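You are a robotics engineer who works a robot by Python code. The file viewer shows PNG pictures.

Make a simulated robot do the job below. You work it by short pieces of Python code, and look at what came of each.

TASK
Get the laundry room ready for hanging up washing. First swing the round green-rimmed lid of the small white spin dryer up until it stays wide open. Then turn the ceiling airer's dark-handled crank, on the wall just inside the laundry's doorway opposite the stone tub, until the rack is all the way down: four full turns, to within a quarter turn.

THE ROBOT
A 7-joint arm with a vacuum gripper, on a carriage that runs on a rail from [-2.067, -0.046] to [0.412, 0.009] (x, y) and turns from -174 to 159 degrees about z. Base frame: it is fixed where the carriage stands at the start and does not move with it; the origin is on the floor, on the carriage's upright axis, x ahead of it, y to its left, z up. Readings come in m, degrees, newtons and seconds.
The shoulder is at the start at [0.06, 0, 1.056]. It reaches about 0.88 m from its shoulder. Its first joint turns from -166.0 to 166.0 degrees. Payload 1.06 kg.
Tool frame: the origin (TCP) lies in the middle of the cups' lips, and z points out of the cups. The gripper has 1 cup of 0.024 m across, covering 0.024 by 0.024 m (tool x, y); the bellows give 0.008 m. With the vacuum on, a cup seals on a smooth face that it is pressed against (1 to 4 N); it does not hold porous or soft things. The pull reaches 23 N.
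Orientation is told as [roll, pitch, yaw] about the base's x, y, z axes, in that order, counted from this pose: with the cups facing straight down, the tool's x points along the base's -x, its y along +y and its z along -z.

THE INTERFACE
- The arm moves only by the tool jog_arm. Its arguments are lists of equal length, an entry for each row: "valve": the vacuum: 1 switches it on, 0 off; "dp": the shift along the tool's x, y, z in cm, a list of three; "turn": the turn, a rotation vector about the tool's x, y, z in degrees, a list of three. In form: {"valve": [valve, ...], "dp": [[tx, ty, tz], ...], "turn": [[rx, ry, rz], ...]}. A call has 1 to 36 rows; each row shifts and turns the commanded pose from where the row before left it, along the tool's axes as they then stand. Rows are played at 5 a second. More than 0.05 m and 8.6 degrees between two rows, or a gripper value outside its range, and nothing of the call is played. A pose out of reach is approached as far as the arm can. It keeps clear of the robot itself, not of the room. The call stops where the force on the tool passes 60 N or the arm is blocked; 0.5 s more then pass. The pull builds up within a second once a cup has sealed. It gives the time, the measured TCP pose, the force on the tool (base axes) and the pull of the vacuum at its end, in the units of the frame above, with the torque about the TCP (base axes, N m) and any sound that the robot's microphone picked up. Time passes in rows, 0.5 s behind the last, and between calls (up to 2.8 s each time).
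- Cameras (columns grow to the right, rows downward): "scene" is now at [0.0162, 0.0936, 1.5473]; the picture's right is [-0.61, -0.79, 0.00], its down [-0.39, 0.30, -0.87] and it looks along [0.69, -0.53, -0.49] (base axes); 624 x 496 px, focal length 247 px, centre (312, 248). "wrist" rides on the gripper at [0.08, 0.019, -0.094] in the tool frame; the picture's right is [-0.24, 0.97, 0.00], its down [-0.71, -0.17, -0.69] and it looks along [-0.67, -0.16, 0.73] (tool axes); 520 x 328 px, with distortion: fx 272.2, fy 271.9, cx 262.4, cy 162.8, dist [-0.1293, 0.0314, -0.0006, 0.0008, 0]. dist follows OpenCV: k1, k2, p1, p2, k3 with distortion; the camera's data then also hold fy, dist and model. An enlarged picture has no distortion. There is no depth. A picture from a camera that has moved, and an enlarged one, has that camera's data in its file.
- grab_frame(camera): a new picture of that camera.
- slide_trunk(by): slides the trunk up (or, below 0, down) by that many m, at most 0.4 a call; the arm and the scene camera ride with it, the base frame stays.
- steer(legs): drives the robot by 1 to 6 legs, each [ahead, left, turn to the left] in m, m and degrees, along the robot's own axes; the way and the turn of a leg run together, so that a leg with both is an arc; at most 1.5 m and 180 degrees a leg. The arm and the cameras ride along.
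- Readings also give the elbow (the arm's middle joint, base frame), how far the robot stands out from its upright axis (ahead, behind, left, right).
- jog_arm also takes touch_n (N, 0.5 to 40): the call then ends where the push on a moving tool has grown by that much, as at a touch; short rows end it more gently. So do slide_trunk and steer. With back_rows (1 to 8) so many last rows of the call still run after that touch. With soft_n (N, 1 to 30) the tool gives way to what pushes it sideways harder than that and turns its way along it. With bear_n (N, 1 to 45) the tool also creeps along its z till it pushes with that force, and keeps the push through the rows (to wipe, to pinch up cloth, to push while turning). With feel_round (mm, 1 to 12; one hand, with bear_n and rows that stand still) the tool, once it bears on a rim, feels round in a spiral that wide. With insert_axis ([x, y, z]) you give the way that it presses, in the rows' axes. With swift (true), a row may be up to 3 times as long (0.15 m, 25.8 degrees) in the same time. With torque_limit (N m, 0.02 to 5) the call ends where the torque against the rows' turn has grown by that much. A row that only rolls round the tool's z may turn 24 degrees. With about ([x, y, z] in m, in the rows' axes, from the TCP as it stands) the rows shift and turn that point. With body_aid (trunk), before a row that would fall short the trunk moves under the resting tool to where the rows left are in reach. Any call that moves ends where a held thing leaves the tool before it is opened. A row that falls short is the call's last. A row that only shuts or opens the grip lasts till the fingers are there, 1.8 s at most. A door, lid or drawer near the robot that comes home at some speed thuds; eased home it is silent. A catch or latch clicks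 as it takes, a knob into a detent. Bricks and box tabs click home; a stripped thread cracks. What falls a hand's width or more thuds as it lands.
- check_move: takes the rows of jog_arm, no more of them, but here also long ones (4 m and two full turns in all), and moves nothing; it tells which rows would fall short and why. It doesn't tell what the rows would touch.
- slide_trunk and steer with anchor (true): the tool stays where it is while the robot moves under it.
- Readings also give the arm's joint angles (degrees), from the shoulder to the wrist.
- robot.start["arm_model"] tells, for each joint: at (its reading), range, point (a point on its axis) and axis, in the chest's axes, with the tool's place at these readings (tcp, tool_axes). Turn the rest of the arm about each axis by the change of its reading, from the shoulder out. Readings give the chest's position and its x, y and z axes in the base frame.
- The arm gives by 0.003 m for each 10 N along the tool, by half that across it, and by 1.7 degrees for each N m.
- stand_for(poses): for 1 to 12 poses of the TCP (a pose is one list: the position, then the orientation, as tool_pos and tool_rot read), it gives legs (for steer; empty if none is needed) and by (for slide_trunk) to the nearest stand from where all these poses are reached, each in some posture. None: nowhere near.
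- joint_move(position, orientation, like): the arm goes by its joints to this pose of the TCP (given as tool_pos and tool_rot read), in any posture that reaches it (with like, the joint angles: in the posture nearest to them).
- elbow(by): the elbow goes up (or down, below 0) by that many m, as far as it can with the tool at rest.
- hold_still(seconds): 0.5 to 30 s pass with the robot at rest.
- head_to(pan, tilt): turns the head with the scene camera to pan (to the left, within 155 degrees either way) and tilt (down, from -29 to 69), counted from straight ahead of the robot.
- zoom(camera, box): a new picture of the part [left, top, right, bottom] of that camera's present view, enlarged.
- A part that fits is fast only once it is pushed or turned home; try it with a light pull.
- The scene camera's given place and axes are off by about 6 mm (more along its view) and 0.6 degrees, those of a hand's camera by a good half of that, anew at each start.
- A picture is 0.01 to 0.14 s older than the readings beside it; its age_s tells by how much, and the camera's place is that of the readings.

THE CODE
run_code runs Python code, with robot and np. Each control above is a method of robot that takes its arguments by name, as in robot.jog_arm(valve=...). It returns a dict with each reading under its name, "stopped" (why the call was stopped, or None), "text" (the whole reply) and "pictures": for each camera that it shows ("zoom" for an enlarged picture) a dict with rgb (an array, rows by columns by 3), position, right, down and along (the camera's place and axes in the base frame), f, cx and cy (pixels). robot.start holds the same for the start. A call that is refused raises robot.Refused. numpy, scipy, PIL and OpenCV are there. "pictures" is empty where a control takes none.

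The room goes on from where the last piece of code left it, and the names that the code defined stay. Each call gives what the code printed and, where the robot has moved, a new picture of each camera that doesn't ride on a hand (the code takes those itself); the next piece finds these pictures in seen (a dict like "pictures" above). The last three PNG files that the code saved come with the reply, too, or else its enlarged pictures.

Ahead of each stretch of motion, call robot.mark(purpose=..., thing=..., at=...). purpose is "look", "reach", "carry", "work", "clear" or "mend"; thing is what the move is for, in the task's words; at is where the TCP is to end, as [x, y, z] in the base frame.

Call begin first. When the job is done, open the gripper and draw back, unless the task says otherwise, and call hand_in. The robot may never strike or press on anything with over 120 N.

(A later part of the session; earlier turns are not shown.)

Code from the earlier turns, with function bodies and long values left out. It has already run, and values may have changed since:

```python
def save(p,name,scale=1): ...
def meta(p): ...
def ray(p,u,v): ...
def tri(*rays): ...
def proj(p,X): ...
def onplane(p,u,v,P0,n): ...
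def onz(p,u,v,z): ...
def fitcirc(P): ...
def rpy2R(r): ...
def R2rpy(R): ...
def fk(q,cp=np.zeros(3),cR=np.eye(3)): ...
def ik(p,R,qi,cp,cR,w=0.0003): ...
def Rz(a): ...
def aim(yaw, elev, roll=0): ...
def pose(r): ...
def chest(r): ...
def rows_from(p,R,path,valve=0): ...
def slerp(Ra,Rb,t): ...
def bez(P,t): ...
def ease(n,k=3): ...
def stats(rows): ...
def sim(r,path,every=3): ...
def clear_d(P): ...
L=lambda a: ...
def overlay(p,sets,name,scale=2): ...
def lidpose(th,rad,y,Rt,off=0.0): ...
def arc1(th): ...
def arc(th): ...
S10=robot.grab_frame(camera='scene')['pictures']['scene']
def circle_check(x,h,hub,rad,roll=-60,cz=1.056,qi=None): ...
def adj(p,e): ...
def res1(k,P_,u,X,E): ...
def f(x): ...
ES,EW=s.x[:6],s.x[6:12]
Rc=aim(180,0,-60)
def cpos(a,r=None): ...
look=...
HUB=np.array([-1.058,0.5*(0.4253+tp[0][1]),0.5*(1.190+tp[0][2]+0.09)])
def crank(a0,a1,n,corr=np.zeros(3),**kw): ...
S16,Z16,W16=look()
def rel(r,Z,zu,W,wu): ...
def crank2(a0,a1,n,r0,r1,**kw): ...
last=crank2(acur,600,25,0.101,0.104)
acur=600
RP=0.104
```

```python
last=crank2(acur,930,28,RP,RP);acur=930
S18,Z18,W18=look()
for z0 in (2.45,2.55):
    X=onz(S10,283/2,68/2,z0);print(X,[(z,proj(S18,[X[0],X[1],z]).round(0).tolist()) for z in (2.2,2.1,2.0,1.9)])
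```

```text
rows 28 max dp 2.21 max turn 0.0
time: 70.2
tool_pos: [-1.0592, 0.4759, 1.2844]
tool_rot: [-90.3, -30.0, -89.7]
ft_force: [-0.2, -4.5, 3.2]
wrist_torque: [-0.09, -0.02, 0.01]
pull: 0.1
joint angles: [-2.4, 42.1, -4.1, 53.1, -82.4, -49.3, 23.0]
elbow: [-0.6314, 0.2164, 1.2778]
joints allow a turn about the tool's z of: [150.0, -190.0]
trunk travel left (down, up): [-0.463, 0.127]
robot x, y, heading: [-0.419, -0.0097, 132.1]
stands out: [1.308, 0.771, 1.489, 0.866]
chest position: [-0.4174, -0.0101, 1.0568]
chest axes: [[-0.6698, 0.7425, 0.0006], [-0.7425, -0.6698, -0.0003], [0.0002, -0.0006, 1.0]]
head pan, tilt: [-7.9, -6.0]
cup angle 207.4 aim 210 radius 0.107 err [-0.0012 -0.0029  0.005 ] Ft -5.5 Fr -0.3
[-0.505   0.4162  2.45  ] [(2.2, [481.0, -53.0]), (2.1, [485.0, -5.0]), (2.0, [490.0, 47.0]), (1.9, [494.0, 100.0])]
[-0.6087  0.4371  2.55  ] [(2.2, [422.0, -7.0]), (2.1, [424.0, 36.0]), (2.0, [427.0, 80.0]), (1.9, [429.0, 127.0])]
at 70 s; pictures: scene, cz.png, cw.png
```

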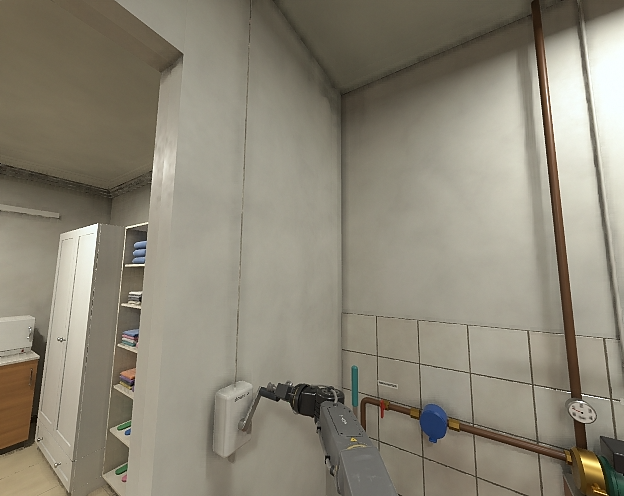

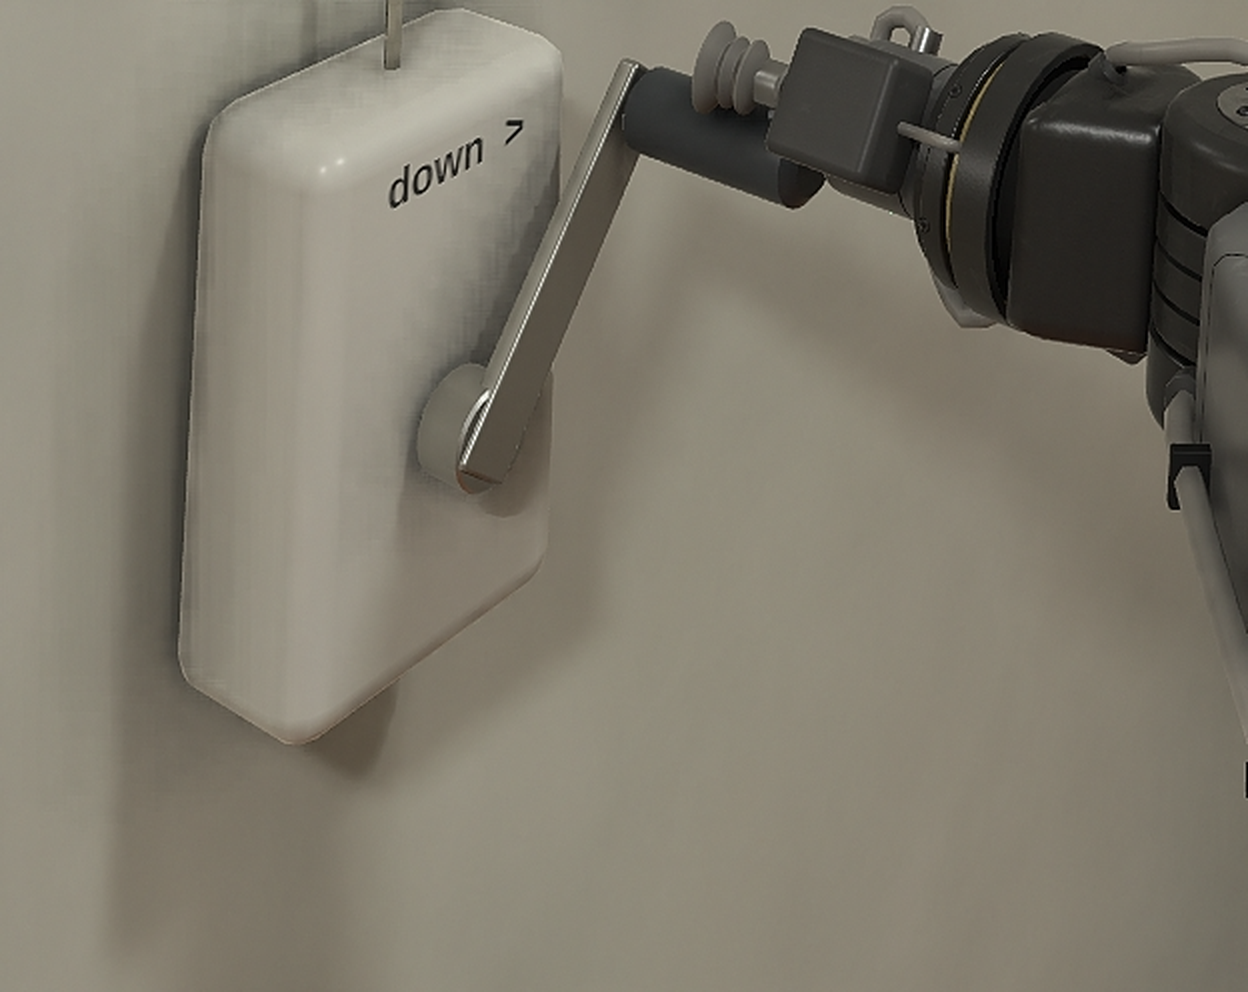

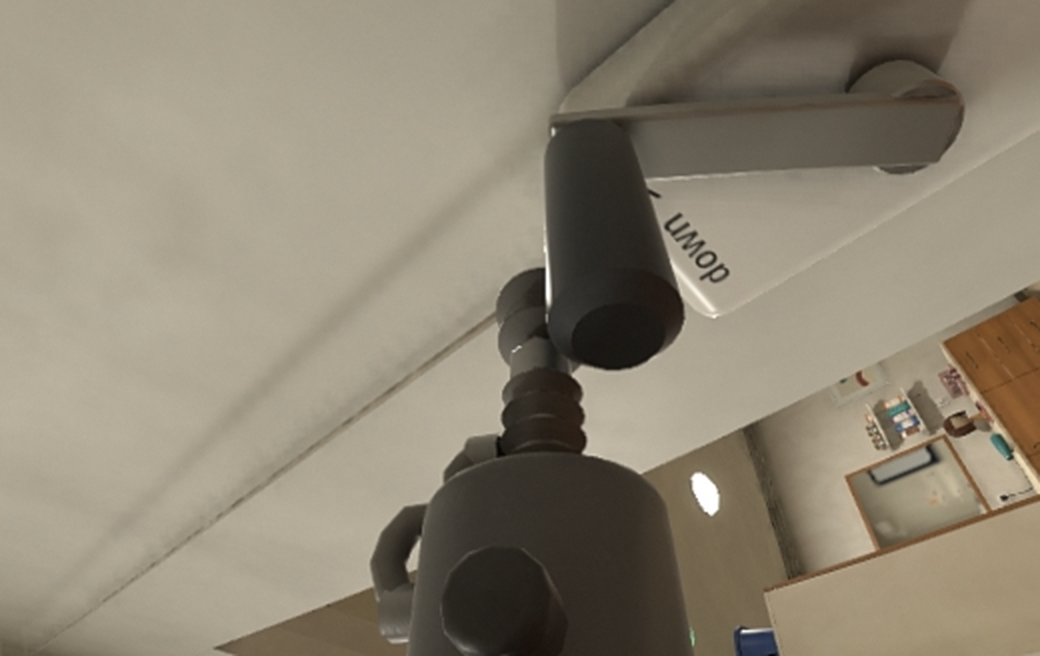

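```python
last=crank(acur,1200,23,np.array([0,0,-0.001]));acur=1200
S19,Z19,W19=look(); save(Z19,'cz19.png',1)
F=np.linalg.norm(last['ft_force'])
if last['stopped'] is None and 3<F<14:
    last=crank(acur,1400,18);acur=1400
    S20,Z20,W20=look()
```

```text
rows 23 max dp 2.24 max turn 0.0
time: 75.2
tool_pos: [-1.0588, 0.3346, 1.2403]
tool_rot: [-90.0, -30.1, -89.9]
ft_force: [0.3, -3.6, -6.7]
wrist_torque: [-0.07, 0.01, 0.02]
pull: 0.0
joint angles: [-5.5, 24.2, 7.7, 89.2, -63.3, -40.5, -7.1]
elbow: [-0.5865, 0.1472, 1.3449]
joints allow a turn about the tool's z of: [360.0, -170.0]
trunk travel left (down, up): [-0.463, 0.127]
robot x, y, heading: [-0.419, -0.0098, 132.1]
stands out: [1.308, 0.771, 1.489, 0.866]
chest position: [-0.418, -0.0096, 1.0568]
chest axes: [[-0.67, 0.7424, -0.0002], [-0.7424, -0.67, -0.0004], [-0.0004, -0.0001, 1.0]]
head pan, tilt: [-7.9, -6.0]
cup angle 118.9 aim 120 radius 0.1053 err [-0.0008 -0.0021 -0.0011] Ft -7.4 Fr -1.7
rows 18 max dp 2.13 max turn 0.0
time: 79.2
tool_pos: [-1.0569, 0.4952, 1.1103]
tool_rot: [-90.0, -30.0, -90.0]
ft_force: [-0.6, 5.7, 1.3]
wrist_torque: [0.01, -0.05, 0.15]
pull: 0.0
joint angles: [4.5, 52.0, 6.6, 64.6, -72.4, -51.3, -4.6]
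elbow: [-0.6341, 0.2584, 1.233]
joints allow a turn about the tool's z of: [180.0, -170.0]
trunk travel left (down, up): [-0.463, 0.127]
robot x, y, heading: [-0.419, -0.0097, 132.0]
stands out: [1.308, 0.771, 1.489, 0.866]
chest position: [-0.4175, -0.0091, 1.0568]
chest axes: [[-0.6697, 0.7426, -0.0003], [-0.7426, -0.6697, 0.0004], [0.0001, 0.0005, 1.0]]
head pan, tilt: [-7.9, -6.0]
cup angle -40.9 aim 320 radius 0.1046 err [0.0011 0.0016 0.0006] Ft -5.6 Fr 1.6
at 79 s; pictures: scene, cz19.png, cz.png, cw.png
```

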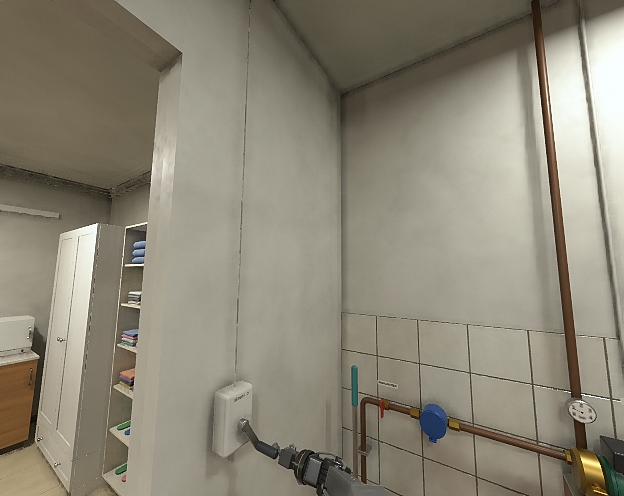

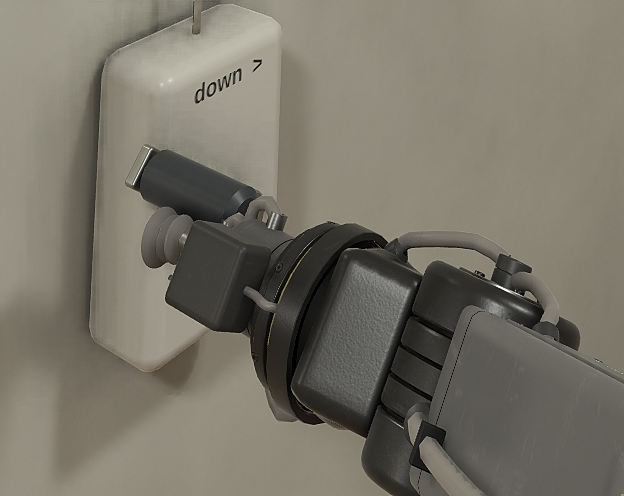

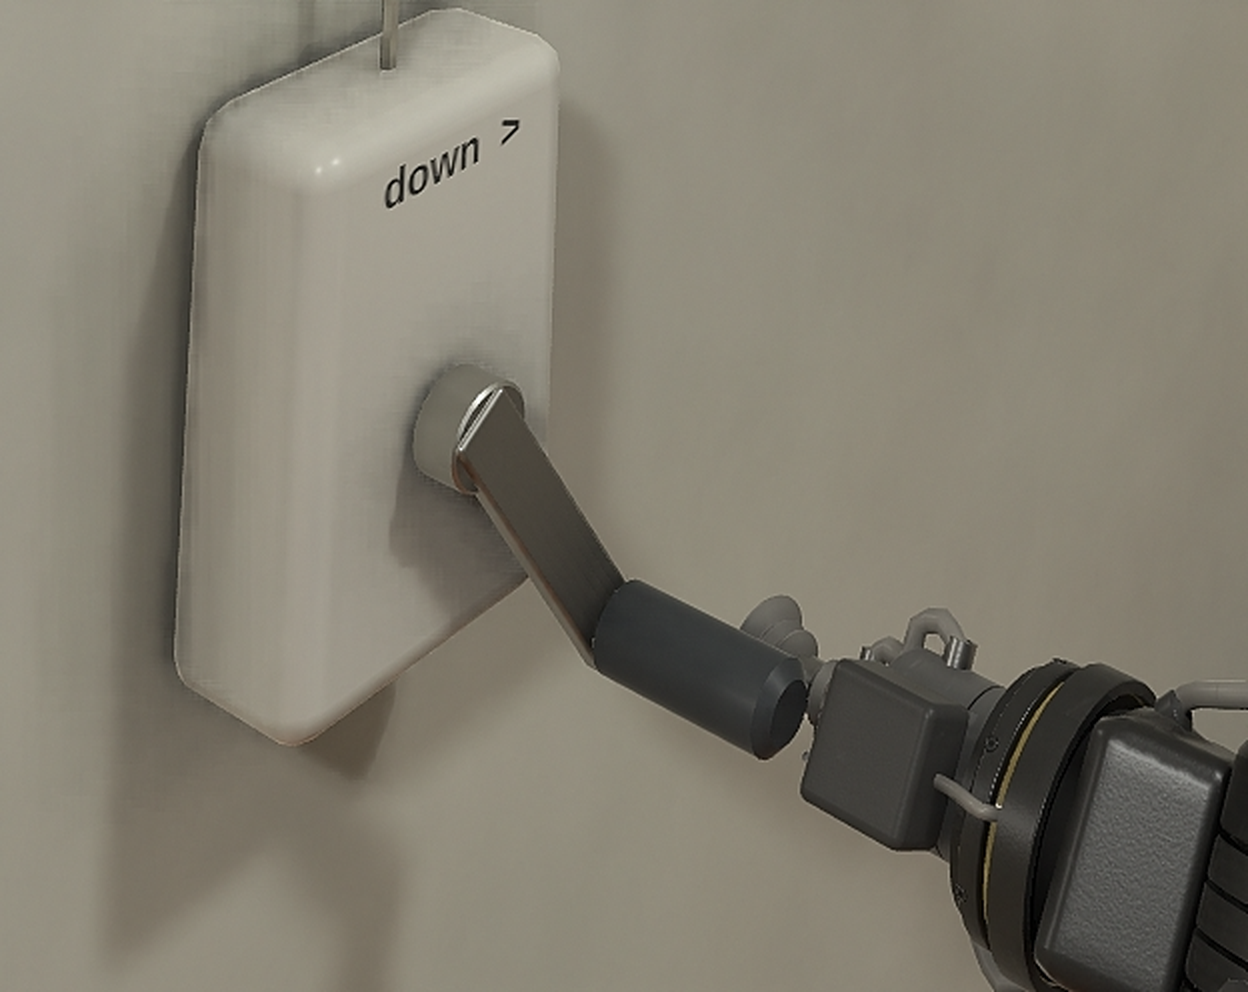

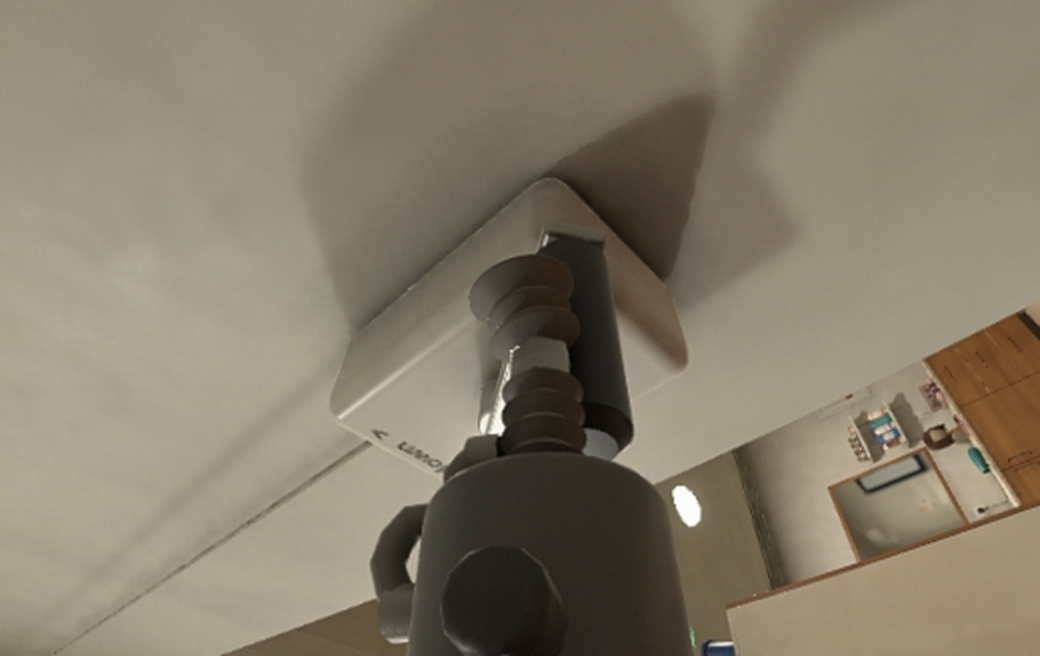

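```python
last=crank2(acur,1435,6,RP,0.102,touch_n=6);acur=1435
S21,Z21,W21=look()
```

```text
rows 6 max dp 1.27 max turn 0.0
time: 82.4
tool_pos: [-1.0584, 0.4427, 1.0868]
tool_rot: [-90.0, -30.4, -90.3]
ft_force: [1.3, 2.5, -1.3]
wrist_torque: [0.02, 0.0, 0.02]
pull: 0.0
joint angles: [3.1, 47.2, 9.1, 78.2, -63.8, -50.9, -17.0]
elbow: [-0.631, 0.2373, 1.2554]
joints allow a turn about the tool's z of: [190.0, -230.0]
trunk travel left (down, up): [-0.464, 0.126]
robot x, y, heading: [-0.419, -0.0097, 132.1]
stands out: [1.308, 0.771, 1.489, 0.866]
chest position: [-0.4176, -0.0093, 1.0568]
chest axes: [[-0.6702, 0.7422, -0.0002], [-0.7422, -0.6702, 0.0001], [-0.0001, 0.0002, 1.0]]
head pan, tilt: [-7.9, -6.0]
stopped in row 6: the force on the tool changed by as much as was asked; the commanded pose now lies on the row's line, as far along as the tool got
cup angle 351.2 aim 355 radius 0.1038 err [-0.0004  0.0071 -0.001 ] Ft -2.5 Fr 1.2
at 82 s; pictures: scene, cz.png, cw.png
```

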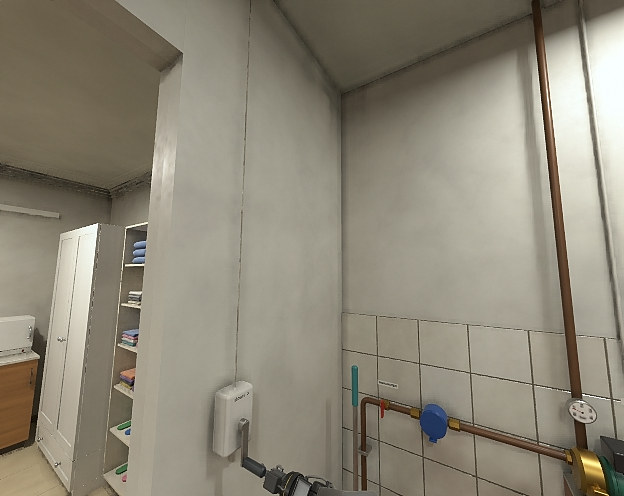

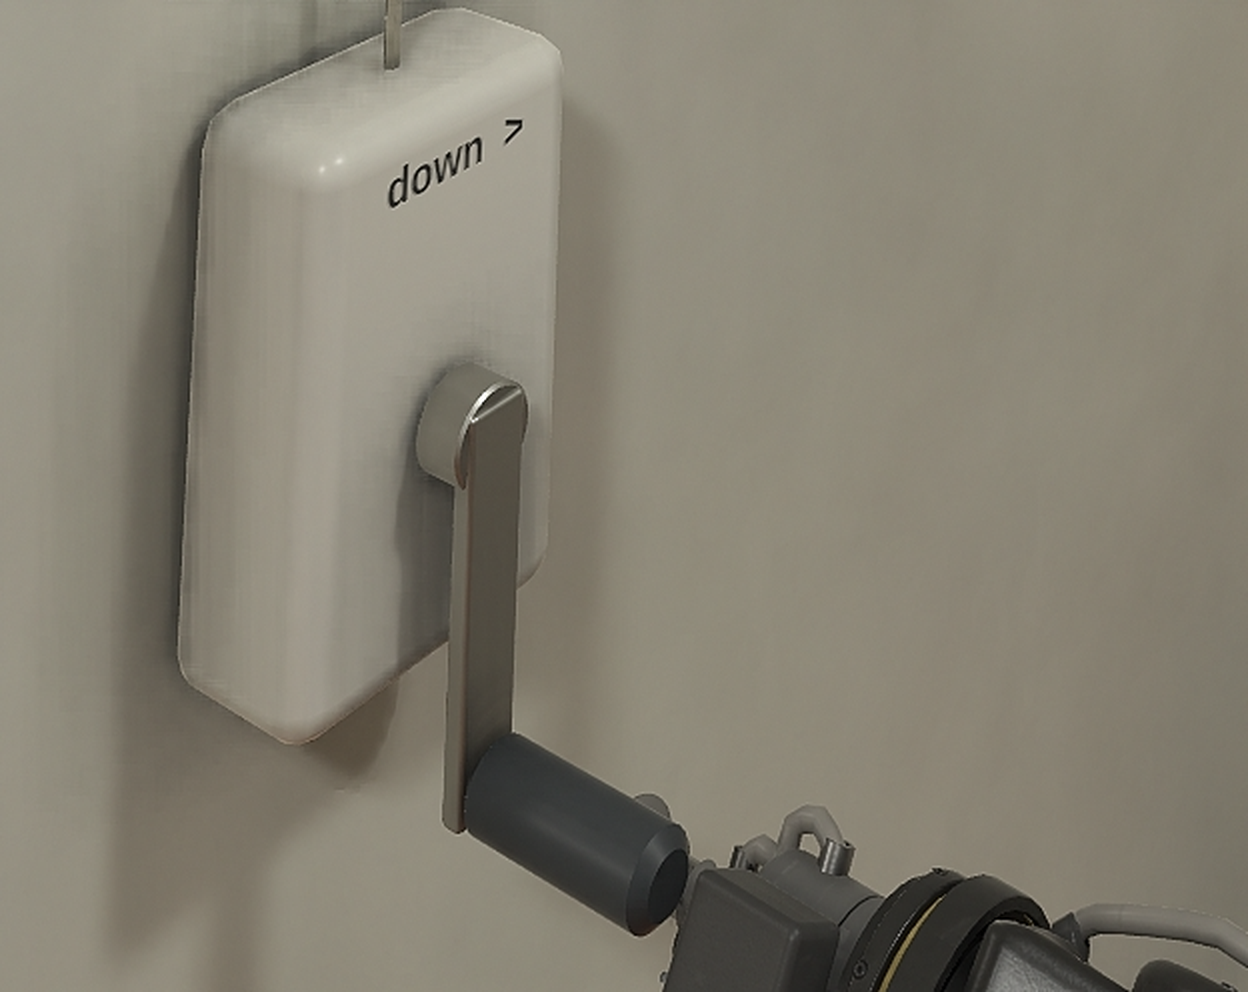

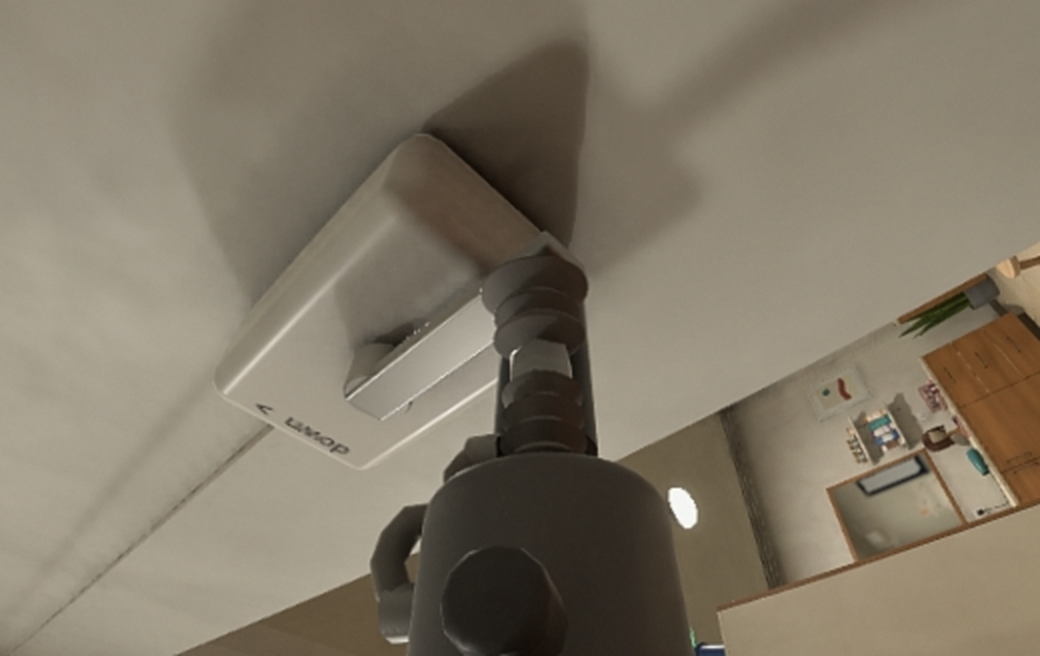

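```python
p,R=pose(last);tgt=p+np.array([0.2,0.015,0.0])
path=[(p+np.array([0.003,0.008,-0.004]),Rc)]+[(bez([p+[0.003,0.008,-0.004],p+[0.04,0.02,-0.008],tgt],t),Rc) for t in ease(7,2)]
rows=rows_from(p,Rc,path);stats(rows)
robot.mark(purpose='clear',thing="airer's crank",at=L(tgt))
last=robot.jog_arm(**rows);print(last['text'])
S22,Z22,W22=look()
robot.mark(purpose='look',thing="airer's rack and spin dryer's lid",at=last['tool_pos'])
last=robot.head_to(pan=-142,tilt=-20)
S23=robot.grab_frame(camera='scene')['pictures']['scene']
c=proj(S23,[1.15,-0.45,1.12]);print(c)
t=min(496-104,int(c[1]-52));l=int(c[0]-65)
Z23=robot.zoom(camera='scene',box=[l,t,l+131,t+104])['pictures']['zoom']
save(Z22,'f1.png',1);save(S23,'f2.png',2);save(Z23,'f3.png',2)
```

```text
rows 8 max dp 4.65 max turn 0.0
time: 84.5
tool_pos: [-0.8591, 0.4591, 1.0859]
tool_rot: [-90.0, -30.2, -89.9]
ft_force: [0.2, 0.1, 0.4]
wrist_torque: [0.01, -0.02, 0.02]
pull: 0.1
joint angles: [19.1, 32.3, 3.4, 105.2, -71.5, -71.7, -20.7]
elbow: [-0.5393, 0.2244, 1.3179]
joints allow a turn about the tool's z of: [190.0, -150.0]
trunk travel left (down, up): [-0.464, 0.126]
robot x, y, heading: [-0.419, -0.0097, 132.1]
stands out: [1.308, 0.771, 1.489, 0.866]
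chest position: [-0.4176, -0.0096, 1.0568]
chest axes: [[-0.6699, 0.7424, 0.0], [-0.7424, -0.6699, -0.0001], [-0.0001, 0.0, 1.0]]
head pan, tilt: [-7.9, -6.0]
[313.4943 439.1749]
at 87 s; pictures: scene, f1.png, f2.png, f3.png
```

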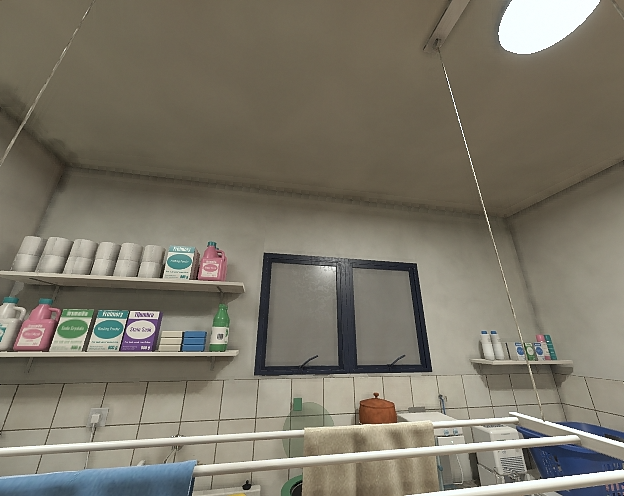

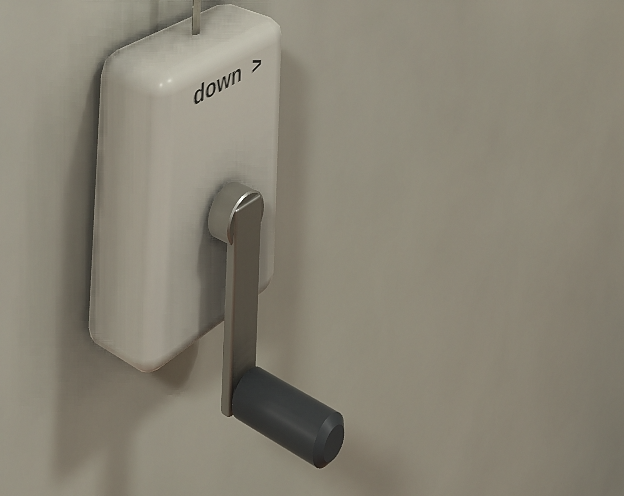

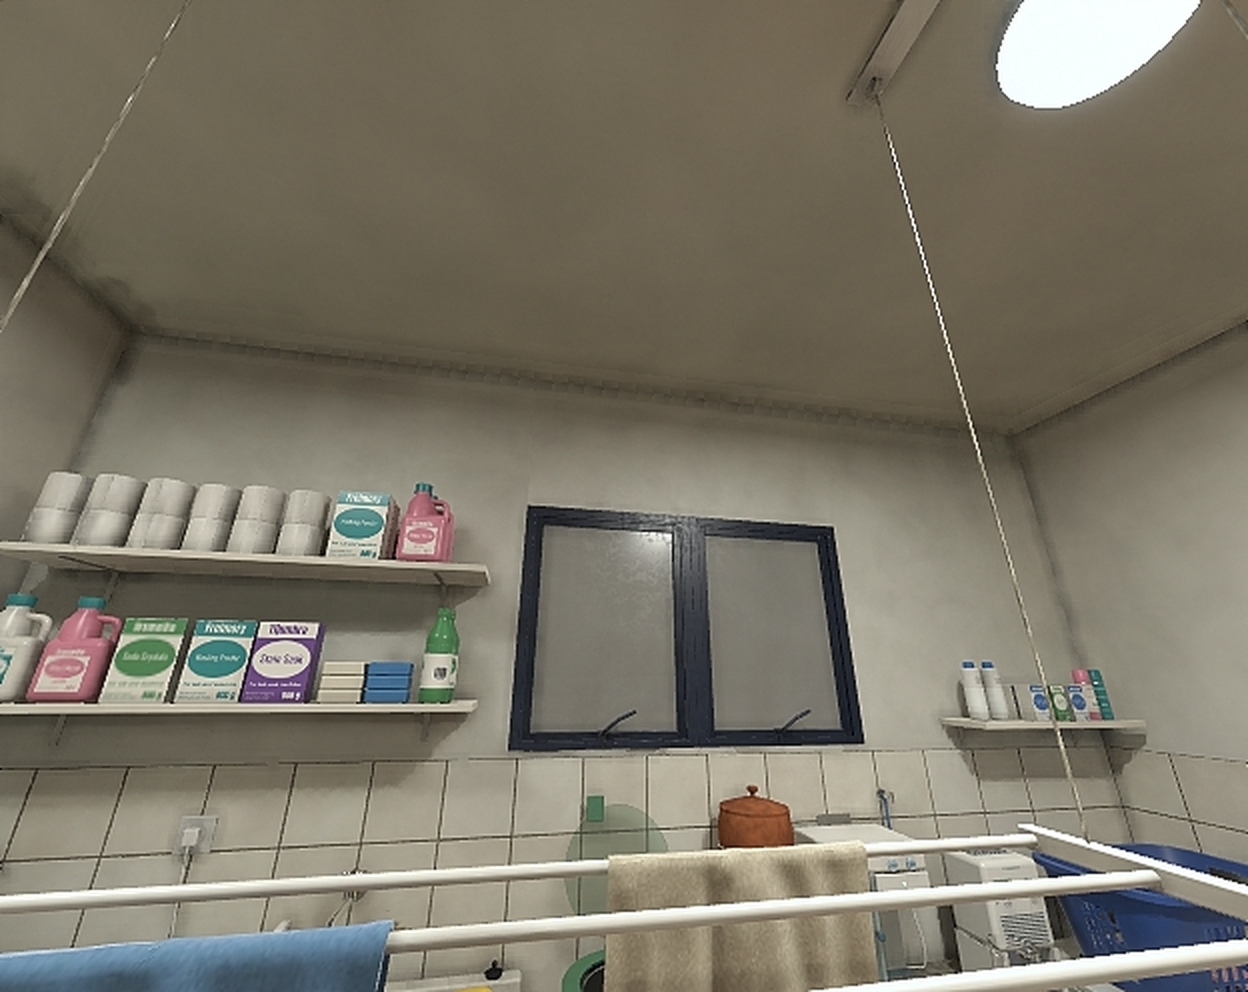

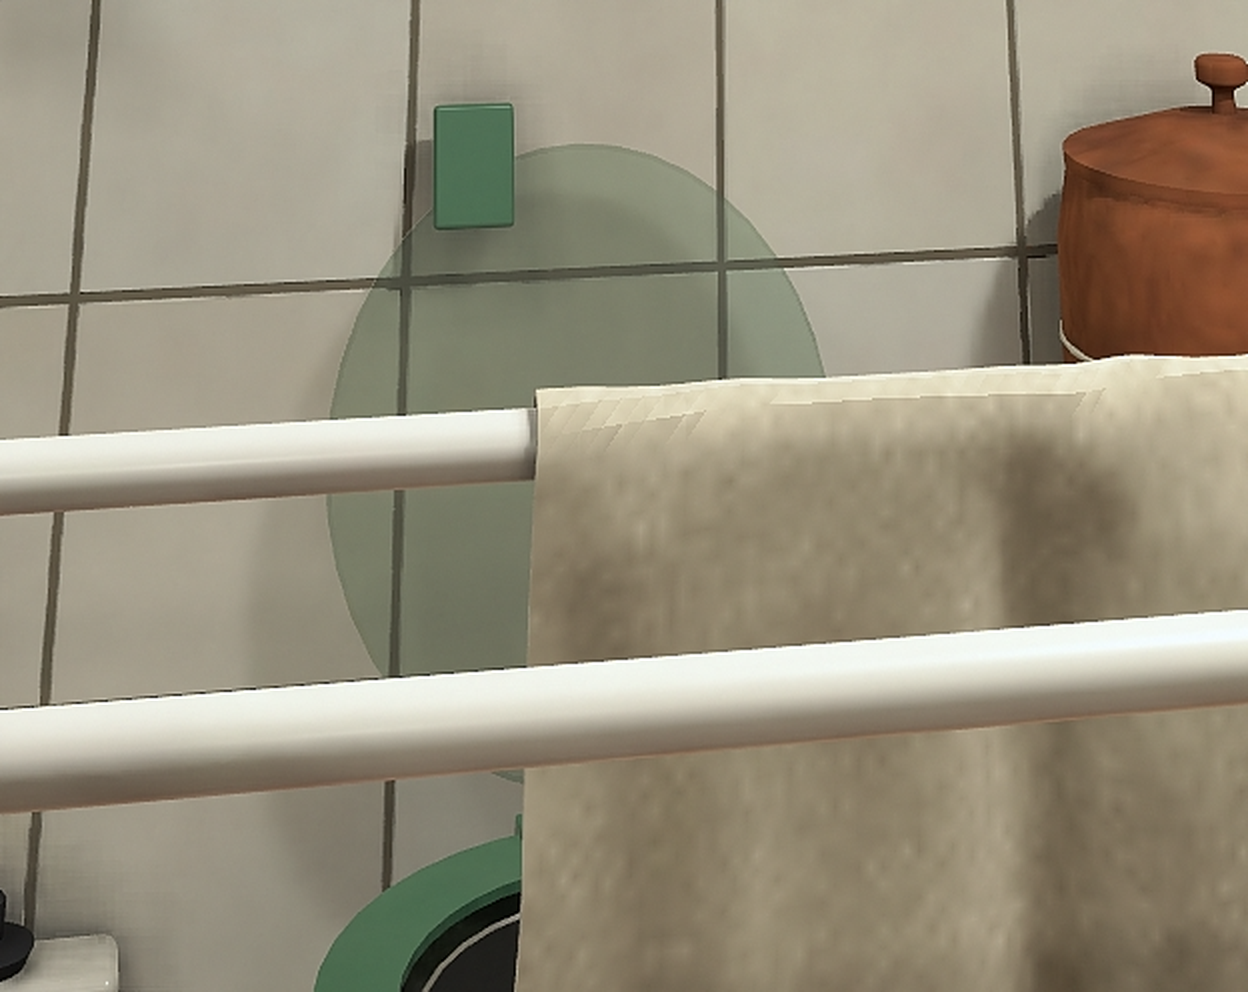

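```python
Sa=adj(S23,ES);print(meta(S23))
A_=onz(Sa,877/2,88/2,2.68);print('rope anchor',A_)
B_=onplane(Sa,1086/2,841/2,A_,[0,1,0]);print('rope foot',B_, onplane(Sa,1086/2,841/2,A_,[1,0,0]))
zr=B_[2]-0.012
for nm,u,v in [('far end of side bar',1025,830),('rod1',1035,841),('rod2',1158,880),('rod3',1247,953),('rod1 left',0,905),('rod2 mid',400,941)]: print(nm,onz(Sa,u/2,v/2,zr))
print('second rope',onplane(Sa,1236/2,17/2,A_,[0,1,0]))
print('left rope',onplane(Sa,190/2,0,A_,[1,0,0]),onplane(Sa,0,330/2,A_,[1,0,0]))
S10a=adj(S10,ES)
for y in (0.33,0.35,0.37,0.39,0.41,0.43): print('corner at start',onplane(S10a,283/2,68/2,[0,y,0],[0,1,0]))
print(last['text'])
```

```text
{'position': array([-0.4088, -0.1696,  1.6287]), 'right': array([-0.1721, -0.9851,  0.    ]), 'down': array([ 0.3353, -0.0586, -0.9403]), 'along': array([ 0.9263, -0.1618,  0.3404]), 'f': 247.3, 'cx': 312.0, 'cy': 248.0, 'age_s': 0.039}
rope anchor [ 0.1075 -0.7433  2.68  ]
rope foot [ 0.0944 -0.7433  1.4709] [ 0.1075 -0.7583  1.4669]
far end of side bar [ 0.1812 -0.7603  1.4589]
rod1 [ 0.1427 -0.7314  1.4589]
rod2 [ 0.0281 -0.7331  1.4589]
rod3 [-0.084  -0.642   1.4589]
rod1 left [0.1276 0.2168 1.4589]
rod2 mid [ 0.0208 -0.0959  1.4589]
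second rope [-0.2478 -0.7433  2.1755]
left rope [0.1075 0.371  2.5249] [0.1075 0.384  1.9519]
corner at start [-0.1036  0.33    2.0602]
corner at start [-0.2058  0.35    2.1587]
corner at start [-0.308   0.37    2.2573]
corner at start [-0.4102  0.39    2.3558]
corner at start [-0.5124  0.41    2.4543]
corner at start [-0.6146  0.43    2.5529]
time: 87.0
tool_pos: [-0.8593, 0.4594, 1.086]
tool_rot: [-90.0, -30.4, -89.9]
ft_force: [-0.3, -0.3, -0.1]
wrist_torque: [-0.01, 0.01, -0.02]
pull: 0.1
joint angles: [19.1, 32.4, 3.4, 105.1, -71.5, -71.7, -20.6]
elbow: [-0.5417, 0.2265, 1.3167]
trunk travel left (down, up): [-0.464, 0.126]
robot x, y, heading: [-0.419, -0.0097, 132.1]
stands out: [1.308, 0.771, 1.489, 0.866]
chest position: [-0.4176, -0.0095, 1.0568]
chest axes: [[-0.6699, 0.7425, 0.0], [-0.7425, -0.6699, 0.0], [0.0, 0.0, 1.0]]
head pan, tilt: [-142.0, -19.9]
at 87 s; pictures: none, as the robot has not moved
```

Request:
hand_in()

```text
Handed in.
```

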